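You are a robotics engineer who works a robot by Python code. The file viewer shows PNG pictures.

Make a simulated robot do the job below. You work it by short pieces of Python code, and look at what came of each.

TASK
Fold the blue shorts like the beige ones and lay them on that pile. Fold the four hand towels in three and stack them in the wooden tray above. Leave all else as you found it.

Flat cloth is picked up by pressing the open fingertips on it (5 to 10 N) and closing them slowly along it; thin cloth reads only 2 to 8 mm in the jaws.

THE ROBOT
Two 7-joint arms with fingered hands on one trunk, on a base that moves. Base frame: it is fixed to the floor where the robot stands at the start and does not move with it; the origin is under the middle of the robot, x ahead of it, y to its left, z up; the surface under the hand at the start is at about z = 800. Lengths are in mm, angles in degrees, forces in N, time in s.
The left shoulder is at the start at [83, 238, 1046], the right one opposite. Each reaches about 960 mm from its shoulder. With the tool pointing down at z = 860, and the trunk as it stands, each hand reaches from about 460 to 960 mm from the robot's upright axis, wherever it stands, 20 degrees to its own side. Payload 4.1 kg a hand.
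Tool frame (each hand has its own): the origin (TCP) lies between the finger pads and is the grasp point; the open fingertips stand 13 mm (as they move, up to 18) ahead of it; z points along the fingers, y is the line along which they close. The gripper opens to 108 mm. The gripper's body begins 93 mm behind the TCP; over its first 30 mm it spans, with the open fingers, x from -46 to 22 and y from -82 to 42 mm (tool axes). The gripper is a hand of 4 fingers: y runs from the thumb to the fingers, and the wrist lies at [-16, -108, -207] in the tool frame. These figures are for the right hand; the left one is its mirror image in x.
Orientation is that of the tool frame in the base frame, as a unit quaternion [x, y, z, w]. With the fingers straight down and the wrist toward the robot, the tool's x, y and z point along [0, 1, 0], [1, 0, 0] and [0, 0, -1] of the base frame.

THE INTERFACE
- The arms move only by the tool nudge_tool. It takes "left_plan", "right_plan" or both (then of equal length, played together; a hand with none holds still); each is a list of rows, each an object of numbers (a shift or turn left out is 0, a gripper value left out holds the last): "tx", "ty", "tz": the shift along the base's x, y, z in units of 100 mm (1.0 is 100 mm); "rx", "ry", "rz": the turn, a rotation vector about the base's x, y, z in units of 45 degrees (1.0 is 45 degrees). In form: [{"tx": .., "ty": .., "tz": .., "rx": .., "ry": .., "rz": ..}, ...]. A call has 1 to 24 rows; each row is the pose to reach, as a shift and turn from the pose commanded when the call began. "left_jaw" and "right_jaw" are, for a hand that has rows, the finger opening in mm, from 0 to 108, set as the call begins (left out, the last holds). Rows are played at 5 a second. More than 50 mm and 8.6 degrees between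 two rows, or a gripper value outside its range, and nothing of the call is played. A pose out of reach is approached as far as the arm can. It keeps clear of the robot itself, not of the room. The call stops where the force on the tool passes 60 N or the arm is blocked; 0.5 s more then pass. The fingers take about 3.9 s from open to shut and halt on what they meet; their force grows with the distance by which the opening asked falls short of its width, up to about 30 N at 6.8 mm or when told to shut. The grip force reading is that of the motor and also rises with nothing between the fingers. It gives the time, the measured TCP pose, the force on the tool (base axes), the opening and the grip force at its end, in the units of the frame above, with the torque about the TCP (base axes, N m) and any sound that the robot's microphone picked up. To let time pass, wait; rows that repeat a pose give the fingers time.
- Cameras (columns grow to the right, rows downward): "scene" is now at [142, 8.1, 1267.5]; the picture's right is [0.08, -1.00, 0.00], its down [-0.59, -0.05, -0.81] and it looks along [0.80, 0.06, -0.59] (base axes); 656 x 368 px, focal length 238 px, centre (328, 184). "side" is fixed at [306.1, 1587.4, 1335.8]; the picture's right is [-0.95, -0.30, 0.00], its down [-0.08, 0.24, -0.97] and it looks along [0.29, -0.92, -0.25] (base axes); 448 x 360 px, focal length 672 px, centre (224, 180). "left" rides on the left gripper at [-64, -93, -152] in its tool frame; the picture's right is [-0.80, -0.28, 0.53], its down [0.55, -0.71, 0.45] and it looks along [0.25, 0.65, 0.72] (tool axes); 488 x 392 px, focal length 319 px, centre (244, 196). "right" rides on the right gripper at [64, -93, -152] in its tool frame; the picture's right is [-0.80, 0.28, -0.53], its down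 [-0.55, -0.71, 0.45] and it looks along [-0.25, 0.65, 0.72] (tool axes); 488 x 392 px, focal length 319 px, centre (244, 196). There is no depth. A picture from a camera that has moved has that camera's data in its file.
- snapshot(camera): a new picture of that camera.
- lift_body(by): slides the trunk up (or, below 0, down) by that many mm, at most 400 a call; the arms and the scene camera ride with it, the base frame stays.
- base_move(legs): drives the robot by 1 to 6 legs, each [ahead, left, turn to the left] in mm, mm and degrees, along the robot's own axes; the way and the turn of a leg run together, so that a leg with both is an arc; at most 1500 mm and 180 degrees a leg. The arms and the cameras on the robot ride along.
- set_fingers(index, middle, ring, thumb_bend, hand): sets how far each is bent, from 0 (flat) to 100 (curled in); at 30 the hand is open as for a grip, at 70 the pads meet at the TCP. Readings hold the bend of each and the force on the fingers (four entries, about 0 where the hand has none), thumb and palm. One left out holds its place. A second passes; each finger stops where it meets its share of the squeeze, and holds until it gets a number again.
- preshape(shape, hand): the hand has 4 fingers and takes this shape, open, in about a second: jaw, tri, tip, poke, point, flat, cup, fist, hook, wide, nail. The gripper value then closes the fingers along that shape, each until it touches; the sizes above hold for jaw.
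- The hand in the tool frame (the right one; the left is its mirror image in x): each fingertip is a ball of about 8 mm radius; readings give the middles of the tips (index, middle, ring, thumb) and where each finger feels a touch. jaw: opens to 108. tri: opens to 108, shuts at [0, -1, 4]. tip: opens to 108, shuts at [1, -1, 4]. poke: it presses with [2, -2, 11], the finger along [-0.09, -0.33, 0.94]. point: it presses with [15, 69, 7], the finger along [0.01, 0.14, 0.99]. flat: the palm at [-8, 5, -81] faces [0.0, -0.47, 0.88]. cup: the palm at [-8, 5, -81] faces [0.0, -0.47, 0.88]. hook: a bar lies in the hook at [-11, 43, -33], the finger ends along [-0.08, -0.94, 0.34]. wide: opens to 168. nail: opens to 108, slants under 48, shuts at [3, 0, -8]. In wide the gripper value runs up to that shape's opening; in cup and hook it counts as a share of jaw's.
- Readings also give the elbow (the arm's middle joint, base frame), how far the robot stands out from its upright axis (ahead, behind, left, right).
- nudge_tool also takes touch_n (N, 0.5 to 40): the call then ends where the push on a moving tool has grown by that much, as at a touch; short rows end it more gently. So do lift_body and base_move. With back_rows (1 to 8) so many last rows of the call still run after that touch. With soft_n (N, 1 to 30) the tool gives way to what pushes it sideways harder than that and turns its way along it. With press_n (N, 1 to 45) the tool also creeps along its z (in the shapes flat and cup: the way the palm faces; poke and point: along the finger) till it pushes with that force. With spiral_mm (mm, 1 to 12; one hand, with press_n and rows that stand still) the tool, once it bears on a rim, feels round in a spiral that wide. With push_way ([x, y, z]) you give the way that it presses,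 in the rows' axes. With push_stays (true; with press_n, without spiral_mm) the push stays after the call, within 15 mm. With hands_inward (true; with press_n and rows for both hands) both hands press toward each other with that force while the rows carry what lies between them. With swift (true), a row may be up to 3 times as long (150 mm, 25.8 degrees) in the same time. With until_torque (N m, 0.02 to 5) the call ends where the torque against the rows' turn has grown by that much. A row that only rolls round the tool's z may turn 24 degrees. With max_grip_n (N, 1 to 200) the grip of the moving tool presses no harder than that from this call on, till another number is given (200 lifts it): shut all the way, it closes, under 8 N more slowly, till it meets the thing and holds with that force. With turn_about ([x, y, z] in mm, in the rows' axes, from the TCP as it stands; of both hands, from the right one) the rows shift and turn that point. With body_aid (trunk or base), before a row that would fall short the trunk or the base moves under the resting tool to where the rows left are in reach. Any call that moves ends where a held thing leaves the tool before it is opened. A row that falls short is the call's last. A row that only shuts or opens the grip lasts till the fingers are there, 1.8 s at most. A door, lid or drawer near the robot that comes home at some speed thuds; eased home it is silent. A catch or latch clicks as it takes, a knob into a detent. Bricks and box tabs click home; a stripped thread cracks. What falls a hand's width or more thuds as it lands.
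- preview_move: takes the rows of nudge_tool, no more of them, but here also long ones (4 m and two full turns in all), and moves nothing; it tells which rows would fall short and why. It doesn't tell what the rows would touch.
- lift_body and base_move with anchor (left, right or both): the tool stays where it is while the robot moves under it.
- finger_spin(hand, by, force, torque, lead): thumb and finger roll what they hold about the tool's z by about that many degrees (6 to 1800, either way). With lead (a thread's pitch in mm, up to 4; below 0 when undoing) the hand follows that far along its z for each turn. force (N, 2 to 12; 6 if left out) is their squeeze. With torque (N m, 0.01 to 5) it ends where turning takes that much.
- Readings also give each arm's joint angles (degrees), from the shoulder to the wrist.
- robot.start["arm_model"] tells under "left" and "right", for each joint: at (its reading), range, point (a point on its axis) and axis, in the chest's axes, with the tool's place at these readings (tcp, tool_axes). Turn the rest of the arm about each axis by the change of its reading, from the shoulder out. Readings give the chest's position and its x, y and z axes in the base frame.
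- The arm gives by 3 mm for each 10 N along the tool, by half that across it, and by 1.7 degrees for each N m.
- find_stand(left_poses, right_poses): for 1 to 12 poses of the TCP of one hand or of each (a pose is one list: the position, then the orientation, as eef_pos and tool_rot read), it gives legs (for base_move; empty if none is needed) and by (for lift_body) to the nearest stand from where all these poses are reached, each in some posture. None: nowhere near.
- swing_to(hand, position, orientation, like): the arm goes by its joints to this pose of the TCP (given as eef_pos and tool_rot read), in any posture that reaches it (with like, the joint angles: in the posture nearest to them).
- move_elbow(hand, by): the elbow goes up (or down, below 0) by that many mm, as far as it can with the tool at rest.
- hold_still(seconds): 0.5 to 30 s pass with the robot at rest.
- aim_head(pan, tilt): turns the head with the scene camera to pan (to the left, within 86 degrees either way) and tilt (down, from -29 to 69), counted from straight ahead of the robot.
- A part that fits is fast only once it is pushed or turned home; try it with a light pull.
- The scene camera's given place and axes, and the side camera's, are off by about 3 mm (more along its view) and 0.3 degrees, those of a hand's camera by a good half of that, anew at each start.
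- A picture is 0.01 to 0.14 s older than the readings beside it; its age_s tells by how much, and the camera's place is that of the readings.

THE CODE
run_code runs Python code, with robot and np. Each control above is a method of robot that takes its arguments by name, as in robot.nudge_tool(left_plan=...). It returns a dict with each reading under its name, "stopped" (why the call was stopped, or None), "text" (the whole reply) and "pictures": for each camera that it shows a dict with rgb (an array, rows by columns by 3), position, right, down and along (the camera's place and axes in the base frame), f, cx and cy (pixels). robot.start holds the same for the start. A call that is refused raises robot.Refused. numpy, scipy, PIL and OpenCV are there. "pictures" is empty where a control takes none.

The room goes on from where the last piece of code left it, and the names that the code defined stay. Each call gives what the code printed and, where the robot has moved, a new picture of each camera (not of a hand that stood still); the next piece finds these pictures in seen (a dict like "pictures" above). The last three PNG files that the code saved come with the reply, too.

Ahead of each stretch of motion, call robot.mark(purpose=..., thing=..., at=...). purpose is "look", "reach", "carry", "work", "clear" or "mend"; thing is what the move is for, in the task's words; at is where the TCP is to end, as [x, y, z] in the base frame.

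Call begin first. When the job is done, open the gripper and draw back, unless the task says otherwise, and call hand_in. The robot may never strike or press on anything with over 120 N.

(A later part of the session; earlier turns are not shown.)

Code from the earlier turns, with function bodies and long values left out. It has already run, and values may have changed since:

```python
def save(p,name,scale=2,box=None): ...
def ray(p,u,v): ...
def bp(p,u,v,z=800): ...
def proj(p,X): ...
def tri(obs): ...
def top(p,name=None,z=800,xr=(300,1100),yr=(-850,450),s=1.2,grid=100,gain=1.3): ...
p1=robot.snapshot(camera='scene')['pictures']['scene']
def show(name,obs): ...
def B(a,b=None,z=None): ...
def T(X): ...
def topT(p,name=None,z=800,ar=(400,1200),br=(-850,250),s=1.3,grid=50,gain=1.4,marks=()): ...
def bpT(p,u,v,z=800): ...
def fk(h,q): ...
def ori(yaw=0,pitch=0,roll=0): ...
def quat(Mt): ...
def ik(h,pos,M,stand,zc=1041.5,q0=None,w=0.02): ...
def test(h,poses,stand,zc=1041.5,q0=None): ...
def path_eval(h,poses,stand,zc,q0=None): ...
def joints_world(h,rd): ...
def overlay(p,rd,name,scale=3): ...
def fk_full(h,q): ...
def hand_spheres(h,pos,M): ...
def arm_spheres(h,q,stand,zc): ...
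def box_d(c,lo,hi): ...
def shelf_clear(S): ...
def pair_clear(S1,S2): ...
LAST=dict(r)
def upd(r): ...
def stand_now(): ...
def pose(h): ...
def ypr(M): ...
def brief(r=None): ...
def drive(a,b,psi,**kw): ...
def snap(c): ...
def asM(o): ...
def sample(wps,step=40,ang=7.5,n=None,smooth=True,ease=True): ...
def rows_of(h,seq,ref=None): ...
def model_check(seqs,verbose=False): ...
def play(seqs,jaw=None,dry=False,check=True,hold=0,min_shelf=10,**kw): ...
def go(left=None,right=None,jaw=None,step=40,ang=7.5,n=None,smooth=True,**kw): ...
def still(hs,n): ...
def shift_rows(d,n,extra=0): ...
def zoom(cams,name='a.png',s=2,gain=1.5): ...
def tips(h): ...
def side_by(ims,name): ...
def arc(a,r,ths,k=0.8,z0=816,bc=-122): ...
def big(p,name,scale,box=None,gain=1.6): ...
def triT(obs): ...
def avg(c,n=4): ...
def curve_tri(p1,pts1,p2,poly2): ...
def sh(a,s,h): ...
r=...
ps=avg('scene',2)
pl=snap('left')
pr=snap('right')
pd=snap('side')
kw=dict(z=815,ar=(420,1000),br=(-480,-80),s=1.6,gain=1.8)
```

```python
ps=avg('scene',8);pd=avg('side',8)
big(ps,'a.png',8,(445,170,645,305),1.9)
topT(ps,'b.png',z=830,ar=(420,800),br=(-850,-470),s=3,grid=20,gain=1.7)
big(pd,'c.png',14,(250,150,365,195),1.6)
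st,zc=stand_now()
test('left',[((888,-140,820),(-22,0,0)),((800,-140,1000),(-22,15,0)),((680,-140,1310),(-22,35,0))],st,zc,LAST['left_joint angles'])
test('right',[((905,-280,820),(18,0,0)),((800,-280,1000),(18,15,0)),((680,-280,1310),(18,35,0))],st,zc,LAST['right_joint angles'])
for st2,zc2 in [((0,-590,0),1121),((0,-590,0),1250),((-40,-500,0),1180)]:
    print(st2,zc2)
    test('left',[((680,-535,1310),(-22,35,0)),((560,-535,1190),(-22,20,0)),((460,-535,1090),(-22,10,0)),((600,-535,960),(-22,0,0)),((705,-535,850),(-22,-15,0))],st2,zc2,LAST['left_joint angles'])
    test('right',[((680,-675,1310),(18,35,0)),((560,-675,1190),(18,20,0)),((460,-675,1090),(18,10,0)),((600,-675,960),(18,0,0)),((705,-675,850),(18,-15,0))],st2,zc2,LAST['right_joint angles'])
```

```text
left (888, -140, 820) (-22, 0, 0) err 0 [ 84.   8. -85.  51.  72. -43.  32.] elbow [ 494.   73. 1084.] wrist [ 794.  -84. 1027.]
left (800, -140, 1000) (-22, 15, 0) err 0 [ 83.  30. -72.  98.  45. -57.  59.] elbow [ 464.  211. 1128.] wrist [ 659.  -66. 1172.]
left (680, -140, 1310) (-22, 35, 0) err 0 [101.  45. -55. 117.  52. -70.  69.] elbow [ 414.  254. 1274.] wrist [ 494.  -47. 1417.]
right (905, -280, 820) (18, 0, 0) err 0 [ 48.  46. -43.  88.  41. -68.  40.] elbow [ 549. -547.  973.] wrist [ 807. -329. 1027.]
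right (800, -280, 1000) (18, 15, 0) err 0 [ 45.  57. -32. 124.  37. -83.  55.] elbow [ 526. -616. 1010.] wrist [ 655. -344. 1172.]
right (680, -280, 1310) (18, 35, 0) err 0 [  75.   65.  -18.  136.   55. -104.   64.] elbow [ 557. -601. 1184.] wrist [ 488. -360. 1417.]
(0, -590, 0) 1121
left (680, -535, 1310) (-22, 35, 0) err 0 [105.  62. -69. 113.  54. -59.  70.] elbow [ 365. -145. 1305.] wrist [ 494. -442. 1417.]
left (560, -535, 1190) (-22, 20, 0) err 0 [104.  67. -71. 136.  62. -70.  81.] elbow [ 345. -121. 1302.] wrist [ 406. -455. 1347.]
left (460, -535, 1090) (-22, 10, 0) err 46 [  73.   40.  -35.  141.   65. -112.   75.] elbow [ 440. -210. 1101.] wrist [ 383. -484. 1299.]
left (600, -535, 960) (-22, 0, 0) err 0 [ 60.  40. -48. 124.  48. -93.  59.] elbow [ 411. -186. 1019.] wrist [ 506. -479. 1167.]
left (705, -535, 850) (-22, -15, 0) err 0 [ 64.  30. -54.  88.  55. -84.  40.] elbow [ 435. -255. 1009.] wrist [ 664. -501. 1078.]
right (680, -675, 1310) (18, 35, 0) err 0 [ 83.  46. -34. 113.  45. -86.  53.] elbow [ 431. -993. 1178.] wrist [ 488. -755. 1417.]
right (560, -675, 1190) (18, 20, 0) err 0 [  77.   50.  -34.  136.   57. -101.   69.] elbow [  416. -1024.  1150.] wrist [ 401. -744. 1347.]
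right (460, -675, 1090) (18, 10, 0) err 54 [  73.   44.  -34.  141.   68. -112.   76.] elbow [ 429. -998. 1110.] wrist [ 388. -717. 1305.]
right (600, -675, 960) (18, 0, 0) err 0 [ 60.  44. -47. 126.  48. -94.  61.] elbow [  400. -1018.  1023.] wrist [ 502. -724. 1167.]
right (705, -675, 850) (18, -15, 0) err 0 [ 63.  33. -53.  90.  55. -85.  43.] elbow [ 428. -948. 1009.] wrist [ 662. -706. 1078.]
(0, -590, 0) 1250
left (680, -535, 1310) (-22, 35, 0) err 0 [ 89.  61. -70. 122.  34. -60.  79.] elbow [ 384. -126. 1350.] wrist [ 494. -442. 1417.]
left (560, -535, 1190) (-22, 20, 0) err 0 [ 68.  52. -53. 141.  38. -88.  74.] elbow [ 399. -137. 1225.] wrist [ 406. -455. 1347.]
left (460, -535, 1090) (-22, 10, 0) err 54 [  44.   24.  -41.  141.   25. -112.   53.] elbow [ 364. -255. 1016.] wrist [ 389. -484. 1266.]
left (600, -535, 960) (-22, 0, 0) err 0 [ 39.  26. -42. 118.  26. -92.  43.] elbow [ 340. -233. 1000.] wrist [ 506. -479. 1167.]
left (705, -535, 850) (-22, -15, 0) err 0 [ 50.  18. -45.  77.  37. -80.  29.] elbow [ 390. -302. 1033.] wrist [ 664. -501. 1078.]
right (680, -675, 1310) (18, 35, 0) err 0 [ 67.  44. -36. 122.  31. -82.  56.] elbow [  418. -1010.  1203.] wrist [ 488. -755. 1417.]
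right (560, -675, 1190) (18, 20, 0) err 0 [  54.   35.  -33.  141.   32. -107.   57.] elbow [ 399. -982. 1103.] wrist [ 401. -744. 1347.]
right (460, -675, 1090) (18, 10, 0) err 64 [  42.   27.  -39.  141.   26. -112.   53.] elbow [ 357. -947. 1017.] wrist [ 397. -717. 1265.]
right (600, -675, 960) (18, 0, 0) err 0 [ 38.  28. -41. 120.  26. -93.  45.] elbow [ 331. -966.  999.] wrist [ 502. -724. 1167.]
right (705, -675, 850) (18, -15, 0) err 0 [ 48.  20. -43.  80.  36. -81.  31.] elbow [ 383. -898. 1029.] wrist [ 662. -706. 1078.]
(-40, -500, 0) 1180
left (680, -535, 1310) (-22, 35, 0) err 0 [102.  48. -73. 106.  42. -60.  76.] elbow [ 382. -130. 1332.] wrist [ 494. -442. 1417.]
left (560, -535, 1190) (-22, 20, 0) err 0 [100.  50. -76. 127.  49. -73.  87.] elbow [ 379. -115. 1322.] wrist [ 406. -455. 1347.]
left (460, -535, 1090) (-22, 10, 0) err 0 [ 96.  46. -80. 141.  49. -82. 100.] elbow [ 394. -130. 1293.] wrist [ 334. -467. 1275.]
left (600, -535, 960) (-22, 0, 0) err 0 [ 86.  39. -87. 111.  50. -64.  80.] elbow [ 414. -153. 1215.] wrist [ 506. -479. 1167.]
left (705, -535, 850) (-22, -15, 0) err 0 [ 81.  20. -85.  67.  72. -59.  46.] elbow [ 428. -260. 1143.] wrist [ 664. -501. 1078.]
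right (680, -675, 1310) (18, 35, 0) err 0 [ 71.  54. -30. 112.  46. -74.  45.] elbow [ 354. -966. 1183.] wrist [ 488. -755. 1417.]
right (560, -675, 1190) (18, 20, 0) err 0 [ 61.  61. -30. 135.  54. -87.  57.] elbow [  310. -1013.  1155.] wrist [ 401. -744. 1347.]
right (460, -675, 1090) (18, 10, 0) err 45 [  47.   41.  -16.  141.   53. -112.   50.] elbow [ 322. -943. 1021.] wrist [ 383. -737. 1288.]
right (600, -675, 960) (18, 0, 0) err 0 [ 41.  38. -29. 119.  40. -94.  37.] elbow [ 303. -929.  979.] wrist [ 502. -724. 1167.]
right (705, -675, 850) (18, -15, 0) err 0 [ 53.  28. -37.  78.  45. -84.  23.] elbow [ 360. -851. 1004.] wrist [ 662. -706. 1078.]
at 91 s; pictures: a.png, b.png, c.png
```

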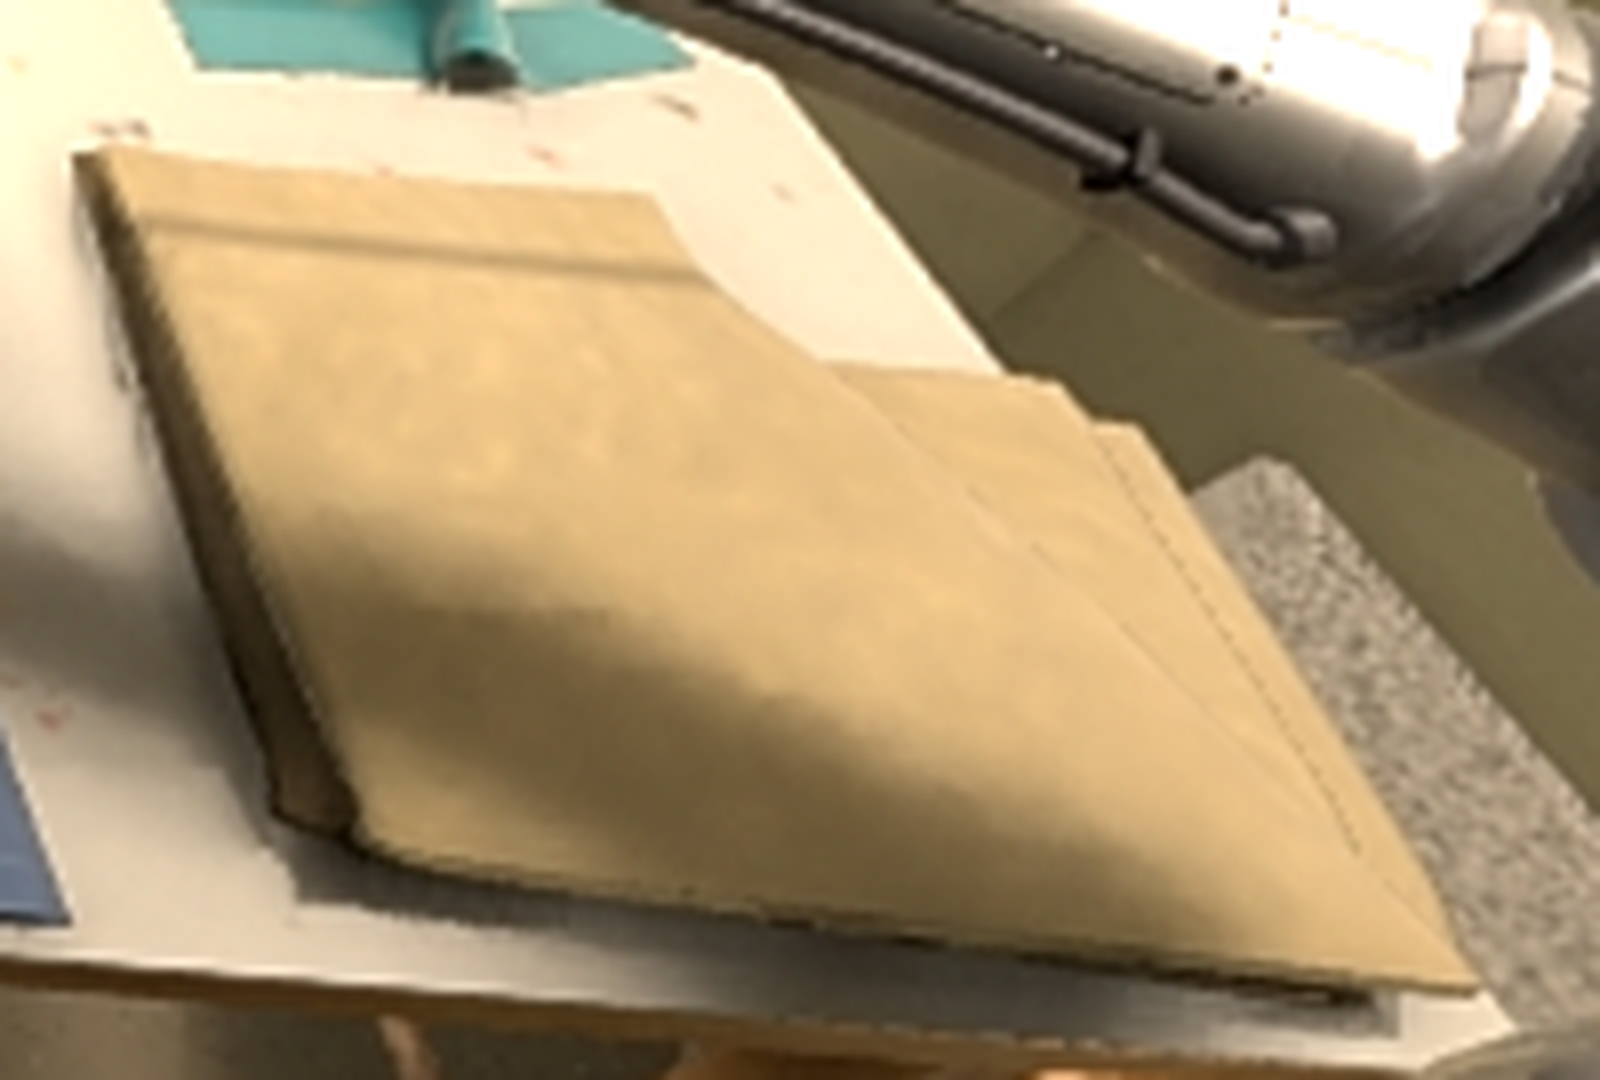

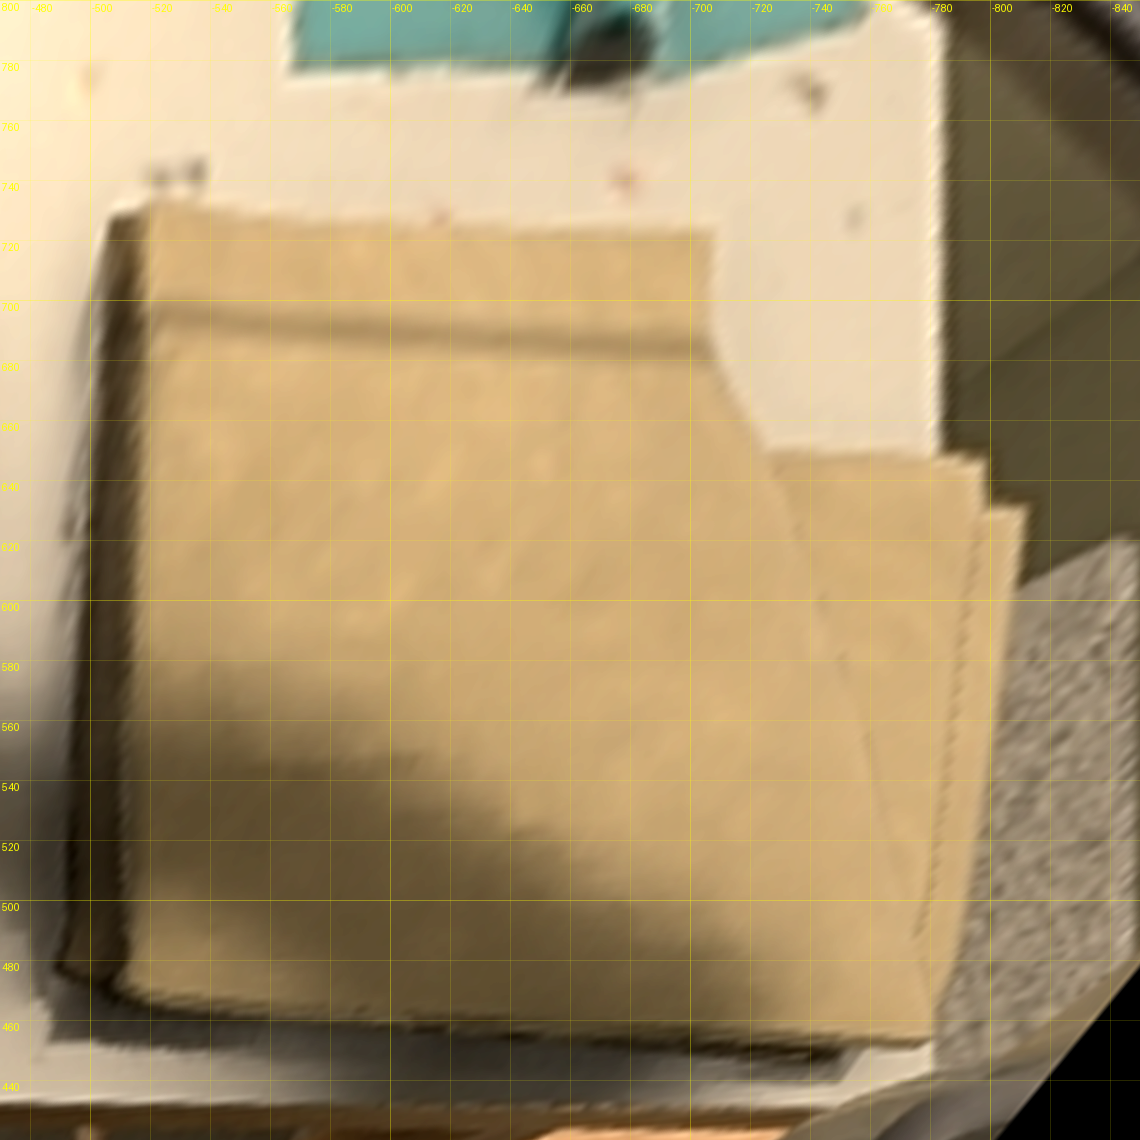

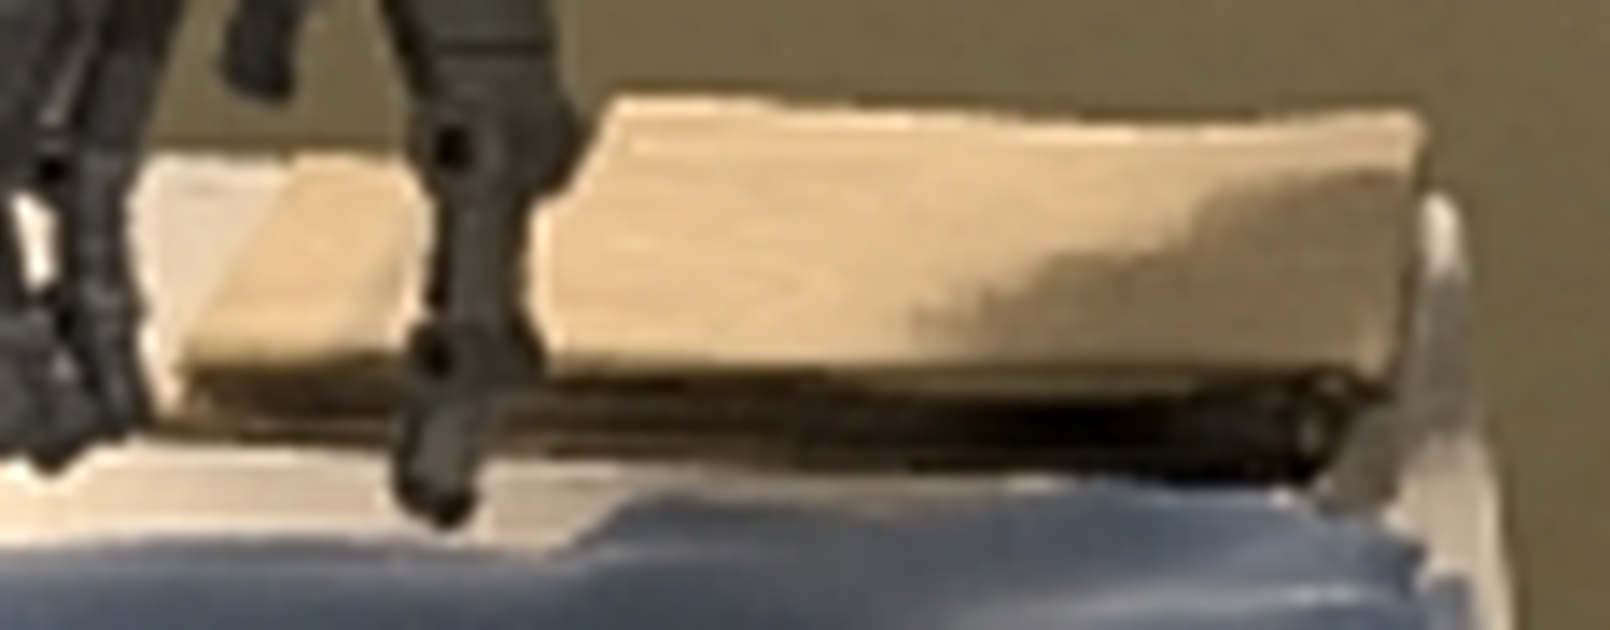

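```python
print('wall',bpT(p1,1590/2.5,812/2.5,100),bpT(p1,1615/2.5,835/2.5,0))
def ydir(h):
    y=pose(h)[1][:,1].copy();y[2]=0;return y/np.linalg.norm(y)
def press_close(hs,f=9,k=-22,n=9,n0=4):
    """press, then close while shifting k mm along the tool's y (k<0: thumb stays put)"""
    r=upd(robot.nudge_tool(**still(hs,n0),press_n=f));brief(r)
    kk=k if isinstance(k,dict) else {h:k for h in hs}
    r=upd(robot.nudge_tool(**{h+'_plan':shift_rows(ydir(h)*kk[h],n,1) for h in hs},**{h+'_jaw':0 for h in hs},press_n=f));brief(r)
    print([r[h+'_fingertips'] for h in hs]);return r
robot.mark(purpose="reach",thing="blue shorts",at=B(872,-148,817).tolist())
r=go(left=[((850,-140,872),(-25,0,0)),((872,-148,838),None),((872,-148,819),None)],right=[((860,-285,872),(25,0,0)),((880,-273,838),None),((880,-273,819),None)],jaw=50,step=34)
brief(r);print(np.round(tips('left')),np.round(tips('right')))
zoom(['left','right'],s=1.7,gain=2)
```

```text
wall [ -580.4 -1411.8   100. ] [ -672.2 -1499.4     0. ]
8 rows {'shelf': 72, 'pair': 38, 'err': 0} reach ok
stopped: None | t 92.8 {}
left [ 871.9 -147.8  819.5] ypr [-24.9  -0.3   0.1] F [ 0.2 -1.2  0.5] gap 49.8 grip 0.0 ff [0.0, 0.0, 0.0, 0.0, 0.1, 0.0] q [ 86.  13. -89.  61.  70. -42.  38.]
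right [ 879.2 -272.6  819.5] ypr [25.  -0.2  0.1] F [-0.5  1.1  1.7] gap 50.4 grip 0.1 ff [0.0, 0.0, 0.0, 0.0, 0.0, 0.0] q [ 46.  48. -42.  95.  44. -68.  37.]
stand [  88.6 -195.6   14.7] 1121.2
[[ 898. -170.  814.]
 [ 906. -152.  815.]
 [ 913. -137.  820.]
 [ 843. -132.  816.]] [[ 905. -252.  816.]
 [ 914. -268.  815.]
 [ 921. -283.  819.]
 [ 851. -289.  816.]]
at 93 s; pictures: scene, right, left, side, a.png
```

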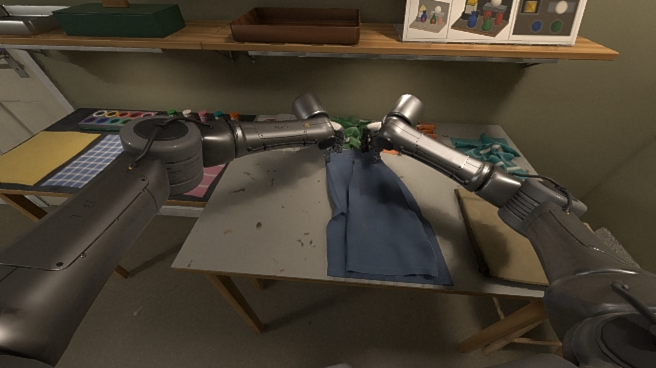

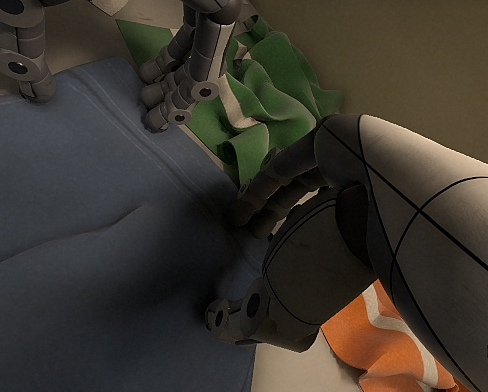

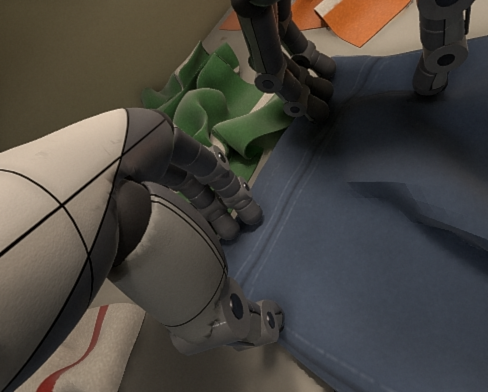

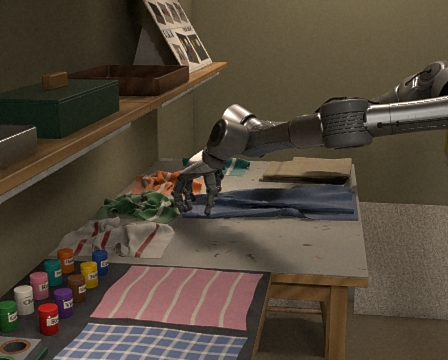

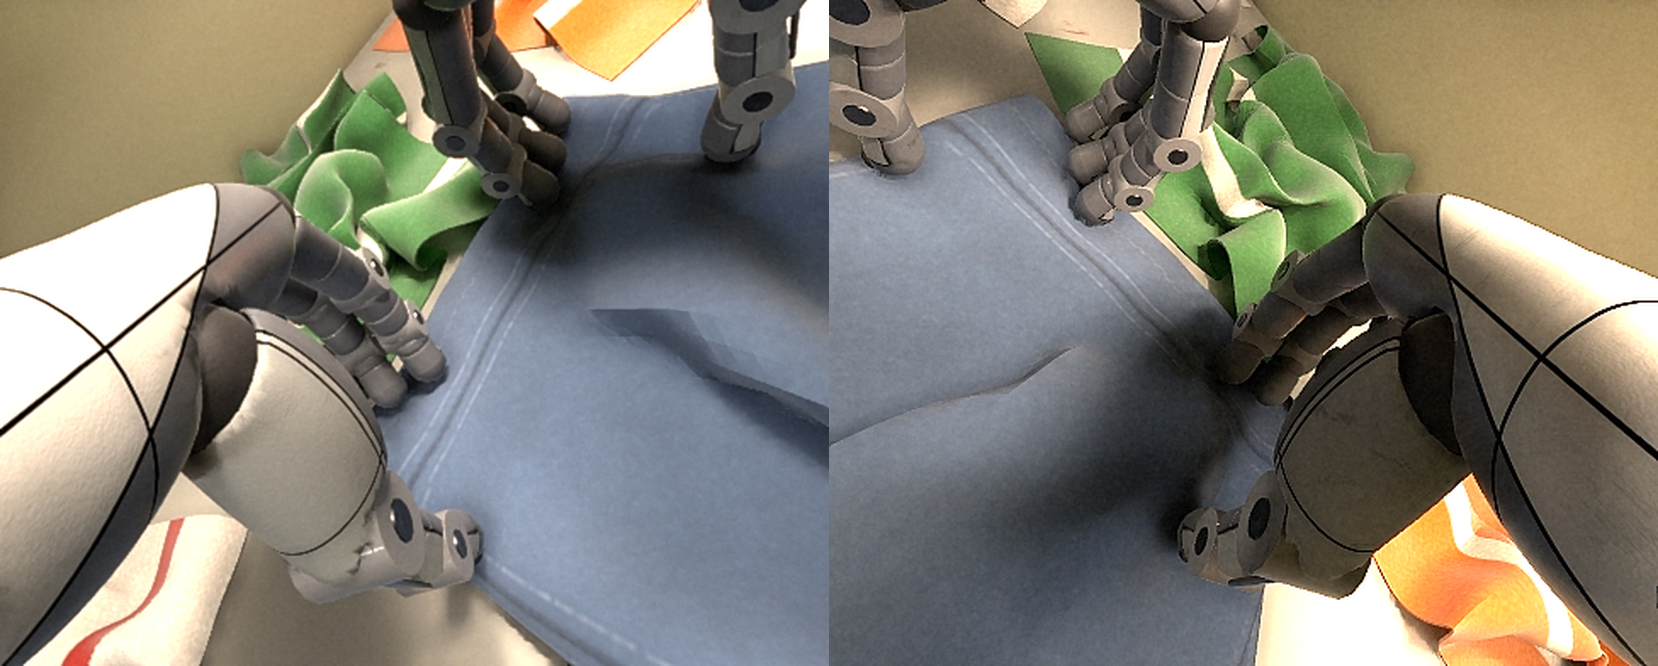

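```python
r=upd(robot.nudge_tool(**still(('left','right'),6),press_n=9));brief(r)
r=upd(robot.nudge_tool(left_plan=shift_rows((-20,-4,0),9,2),right_plan=shift_rows((-20,4,0),9,2),left_jaw=0,right_jaw=0,press_n=9));brief(r)
print(r['left_fingertips'],r['right_fingertips'])
zoom(['left','right'],s=1.7,gain=2.2)
```

```text
stopped: None | t 94.5 {}
left [ 872.9 -149.   815.7] ypr [-24.9   0.2   0. ] F [ 1.6 -1.2  8.3] gap 49.8 grip 0.1 ff [0.1, 0.0, 0.1, 0.0, 0.0, 0.0] q [ 85.  12. -89.  60.  70. -41.  38.]
right [ 879.5 -272.5  817.5] ypr [25.   0.4  0.1] F [-1.9  1.6  7.9] gap 49.6 grip 0.0 ff [0.0, 0.1, 0.0, 0.1, 0.0, 0.0] q [ 45.  48. -42.  95.  44. -67.  37.]
stand [  88.6 -195.6   14.7] 1121.2
stopped: None | t 97.3 {}
left [ 852.5 -152.5  815.9] ypr [-24.9   0.3   0. ] F [ 2.4 -1.4  7.6] gap 15.5 grip 26.3 ff [0.0, 0.0, 0.1, 0.0, 0.0, 0.0] q [ 85.  16. -89.  68.  64. -42.  44.]
right [ 859.7 -268.6  817.8] ypr [25.   0.3  0.2] F [2.7 1.8 8.1] gap 9.4 grip 30.0 ff [0.1, 0.0, 0.0, 0.0, 0.0, 0.1] q [ 44.  48. -42.  99.  42. -69.  39.]
stand [  88.5 -195.5   14.7] 1121.2
[[-8.7, 28.3, 4.4], [10.1, 20.7, 5.5], [28.0, 2.9, 1.1], [-0.8, -7.9, 3.5]] [[7.9, 16.3, 4.3], [-10.0, 17.1, 3.6], [-26.8, 7.8, 0.1], [1.8, -3.5, 1.1]]
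at 98 s; pictures: scene, right, left, side, a.png
```

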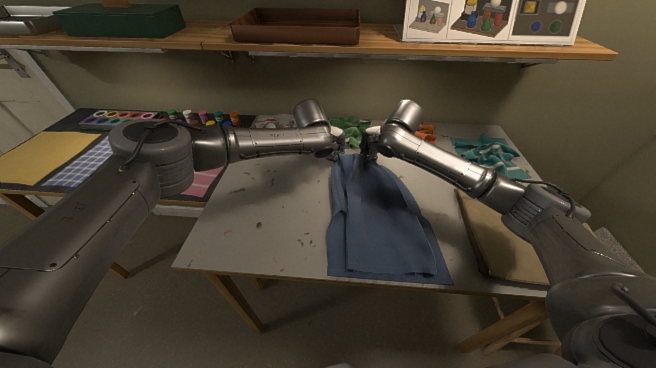

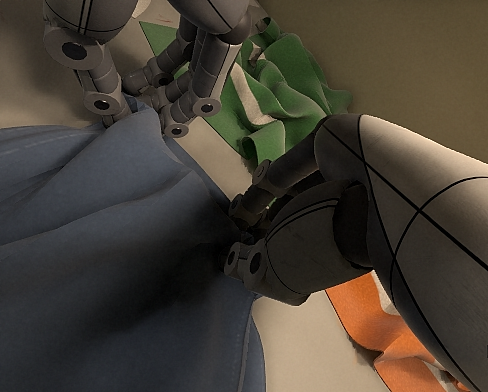

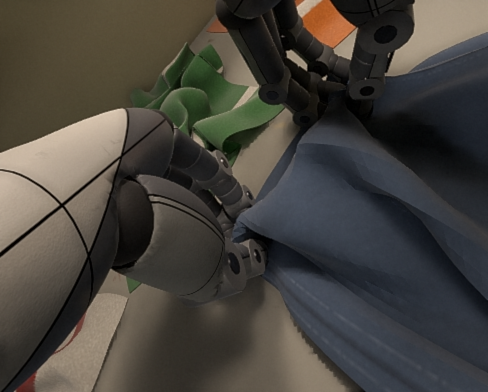

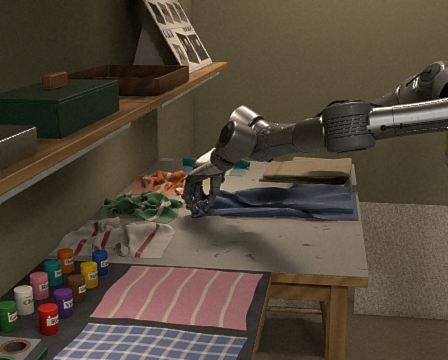

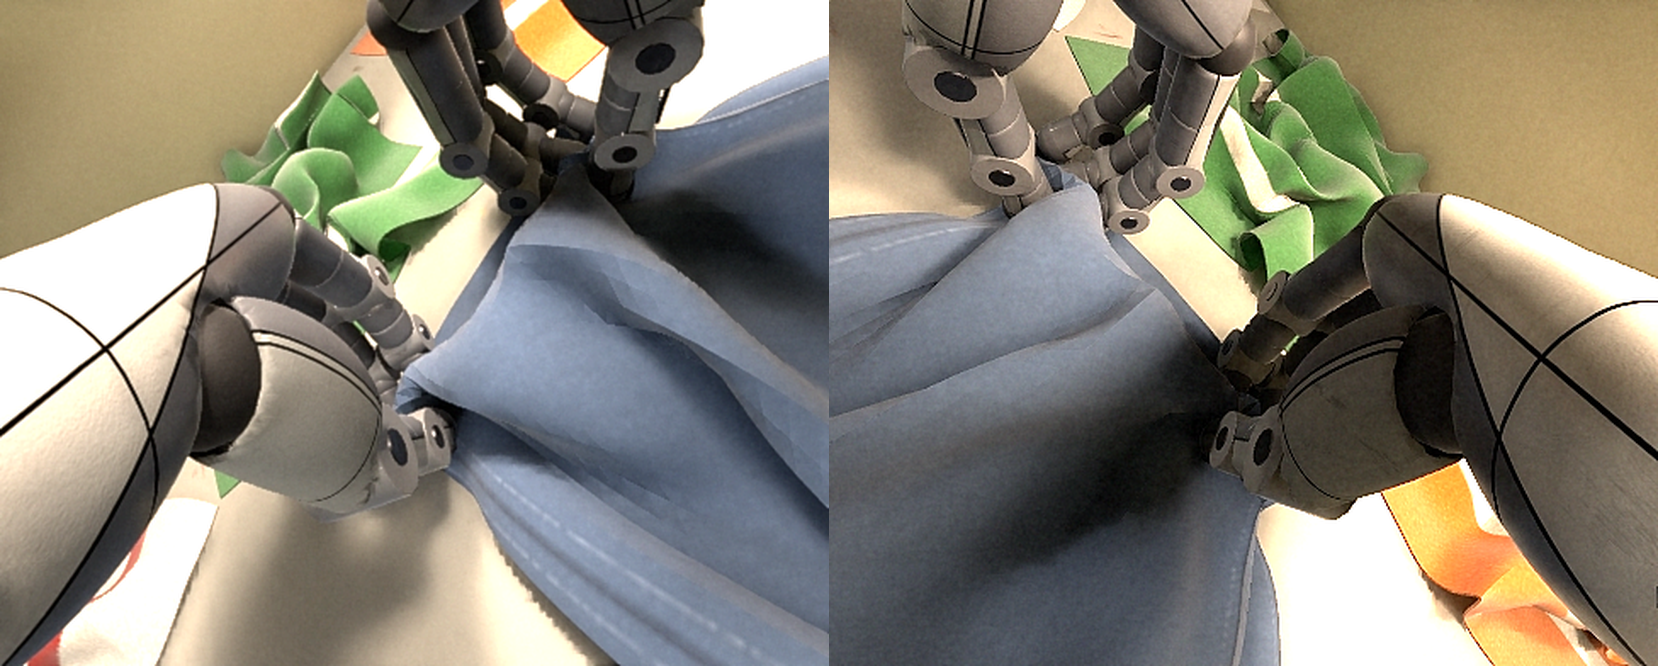

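```python
robot.mark(purpose="carry",thing="blue shorts",at=B(690,-535,1280).tolist())
r=go(left=[((842,-150,870),(-25,3,0)),((795,-148,985),(-25,14,0))],right=[((846,-271,872),(25,3,0)),((797,-273,985),(25,14,0))],step=24)
brief(r);print(r['left_fingertips'],r['right_fingertips'])
zoom(['left','right'],s=1.7,gain=2.2)
big(snap('side'),'b.png',6,(150,110,400,250),2)
```

```text
8 rows {'shelf': 70, 'pair': 38, 'err': 0} reach ok
stopped: None | t 99.9 {}
left [ 794.1 -148.9  979.8] ypr [-25.1  13.7   0.2] F [ 1.6 -3.4 -1.3] gap 14.1 grip 30.0 ff [0.1, 0.1, 0.0, 0.0, 0.1, 0.0] q [ 89.  33. -82. 100.  47. -50.  65.]
right [ 796.4 -273.5  980.7] ypr [25.  13.5 -0.2] F [0.9 4.5 0.9] gap 8.0 grip 29.7 ff [0.0, 0.0, 0.0, 0.0, 0.0, 0.0] q [ 44.  58. -31. 125.  41. -79.  50.]
stand [  88.6 -195.6   14.7] 1118.9
[[-7.6, 23.4, 3.9], [10.3, 18.5, 3.7], [28.3, 17.9, 0.0], [-3.7, 4.5, -1.6]] [[10.4, 17.3, 4.0], [-10.8, 14.8, 3.3], [-26.8, 12.8, 0.9], [3.5, 0.3, 1.6]]
at 100 s; pictures: scene, right, left, side, a.png, b.png
```

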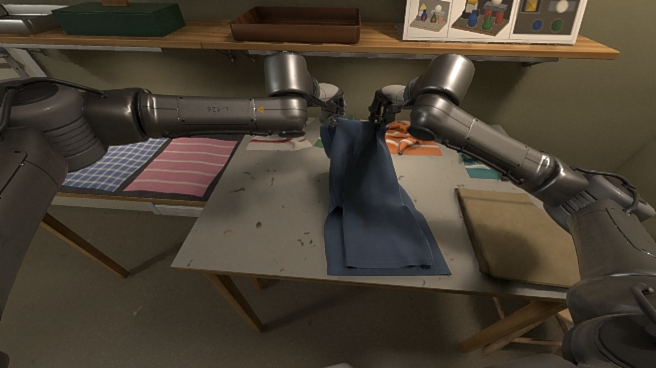

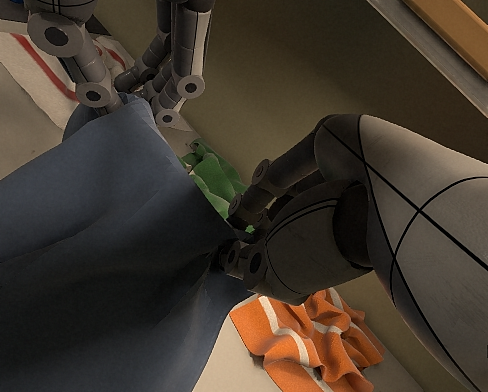

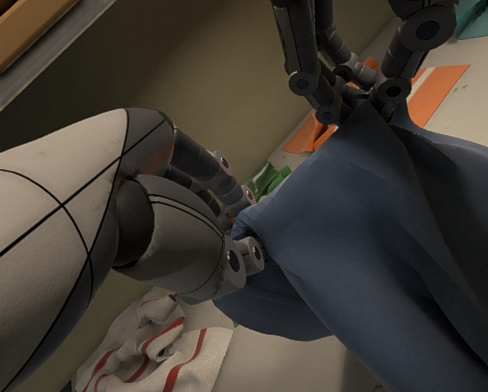

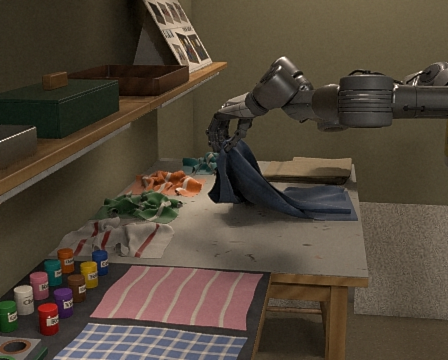

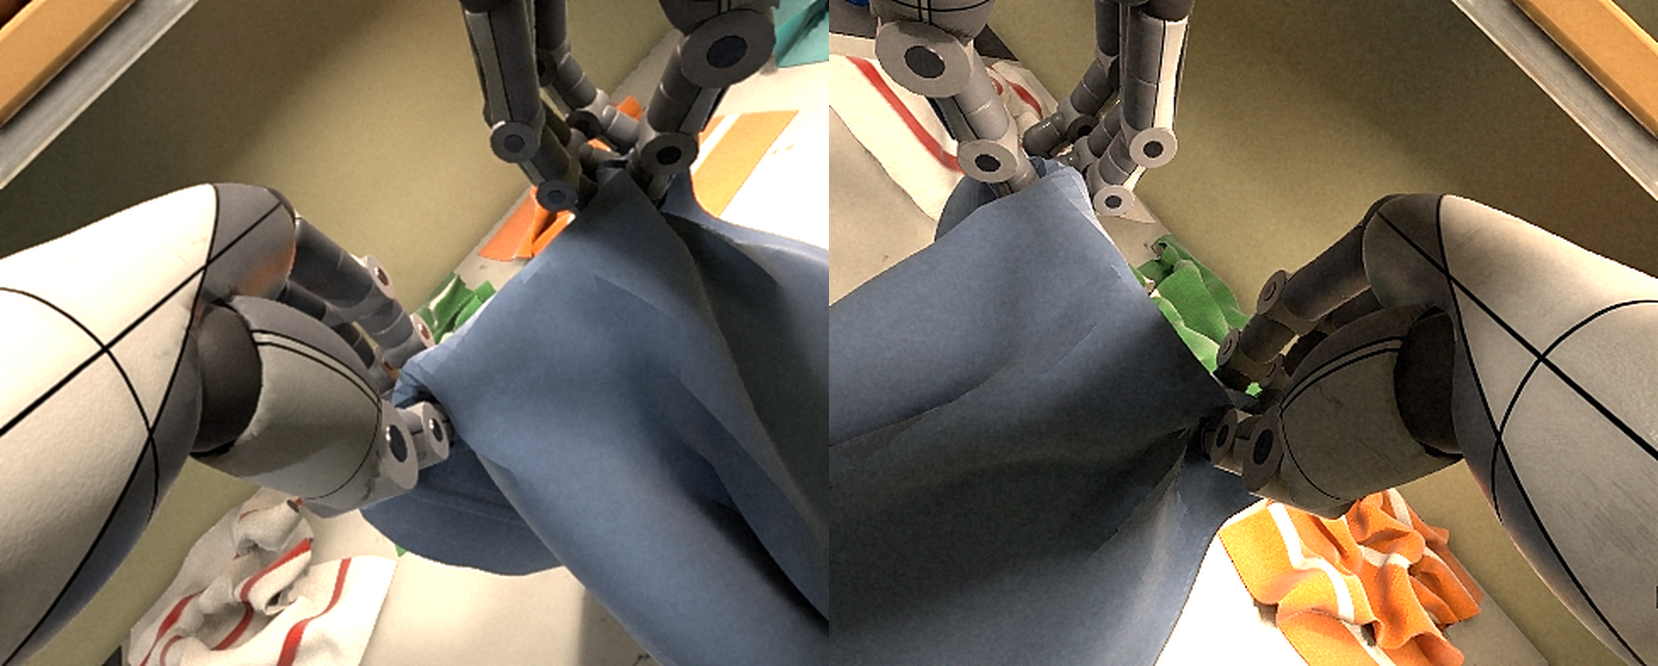

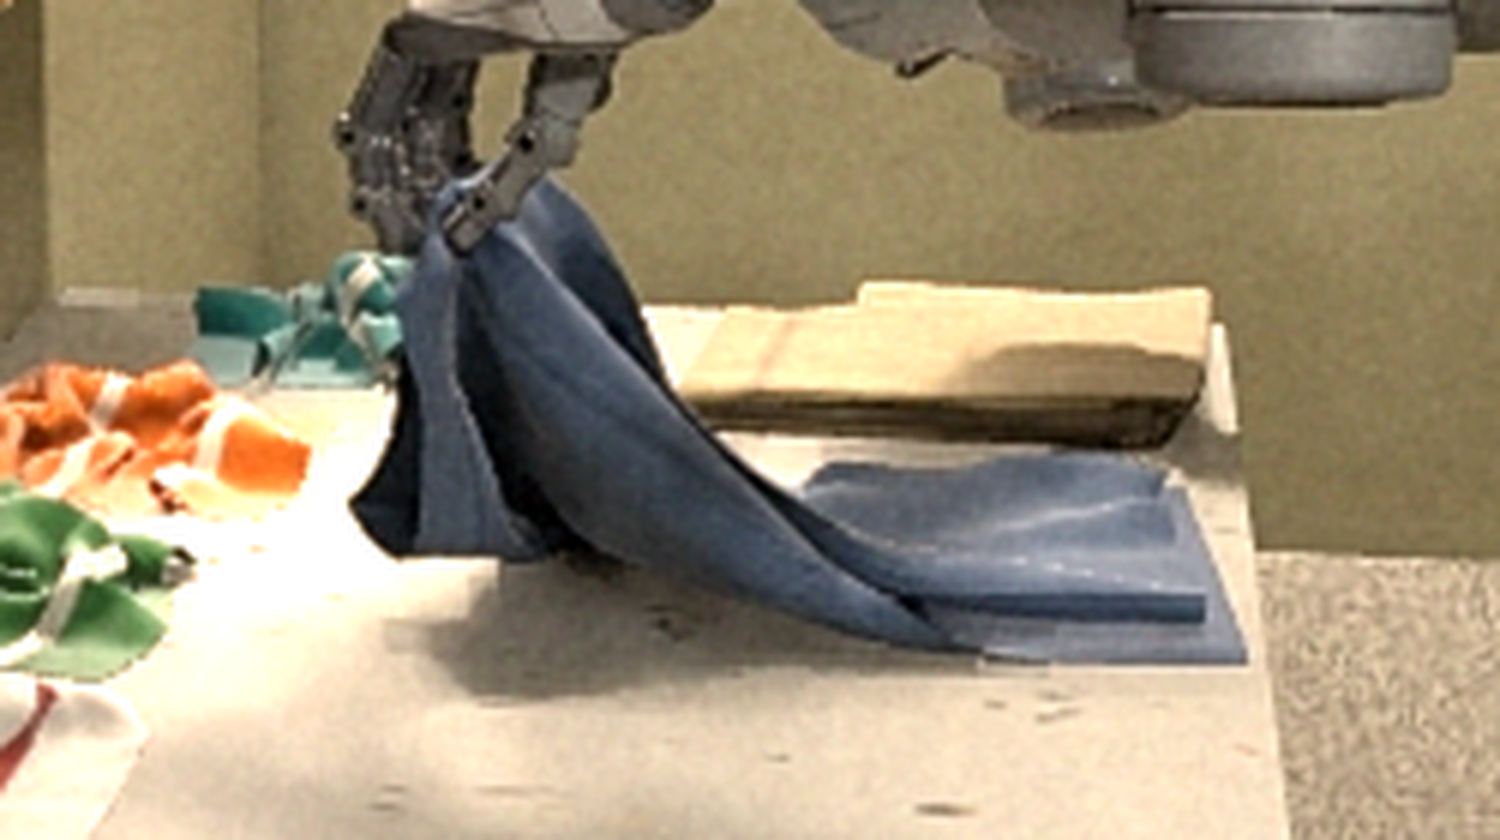

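```python
pd=avg('side',8);pl=avg('left',3);pr=avg('right',3);ps=avg('scene',3)
big(pd,'a.png',13,(195,130,310,225),3.2)
big(pl,'b.png',4,(150,80,488,392),3)
big(ps,'c.png',8,(290,95,470,230),2.6)
```

```text
at 100 s; pictures: a.png, b.png, c.png
```

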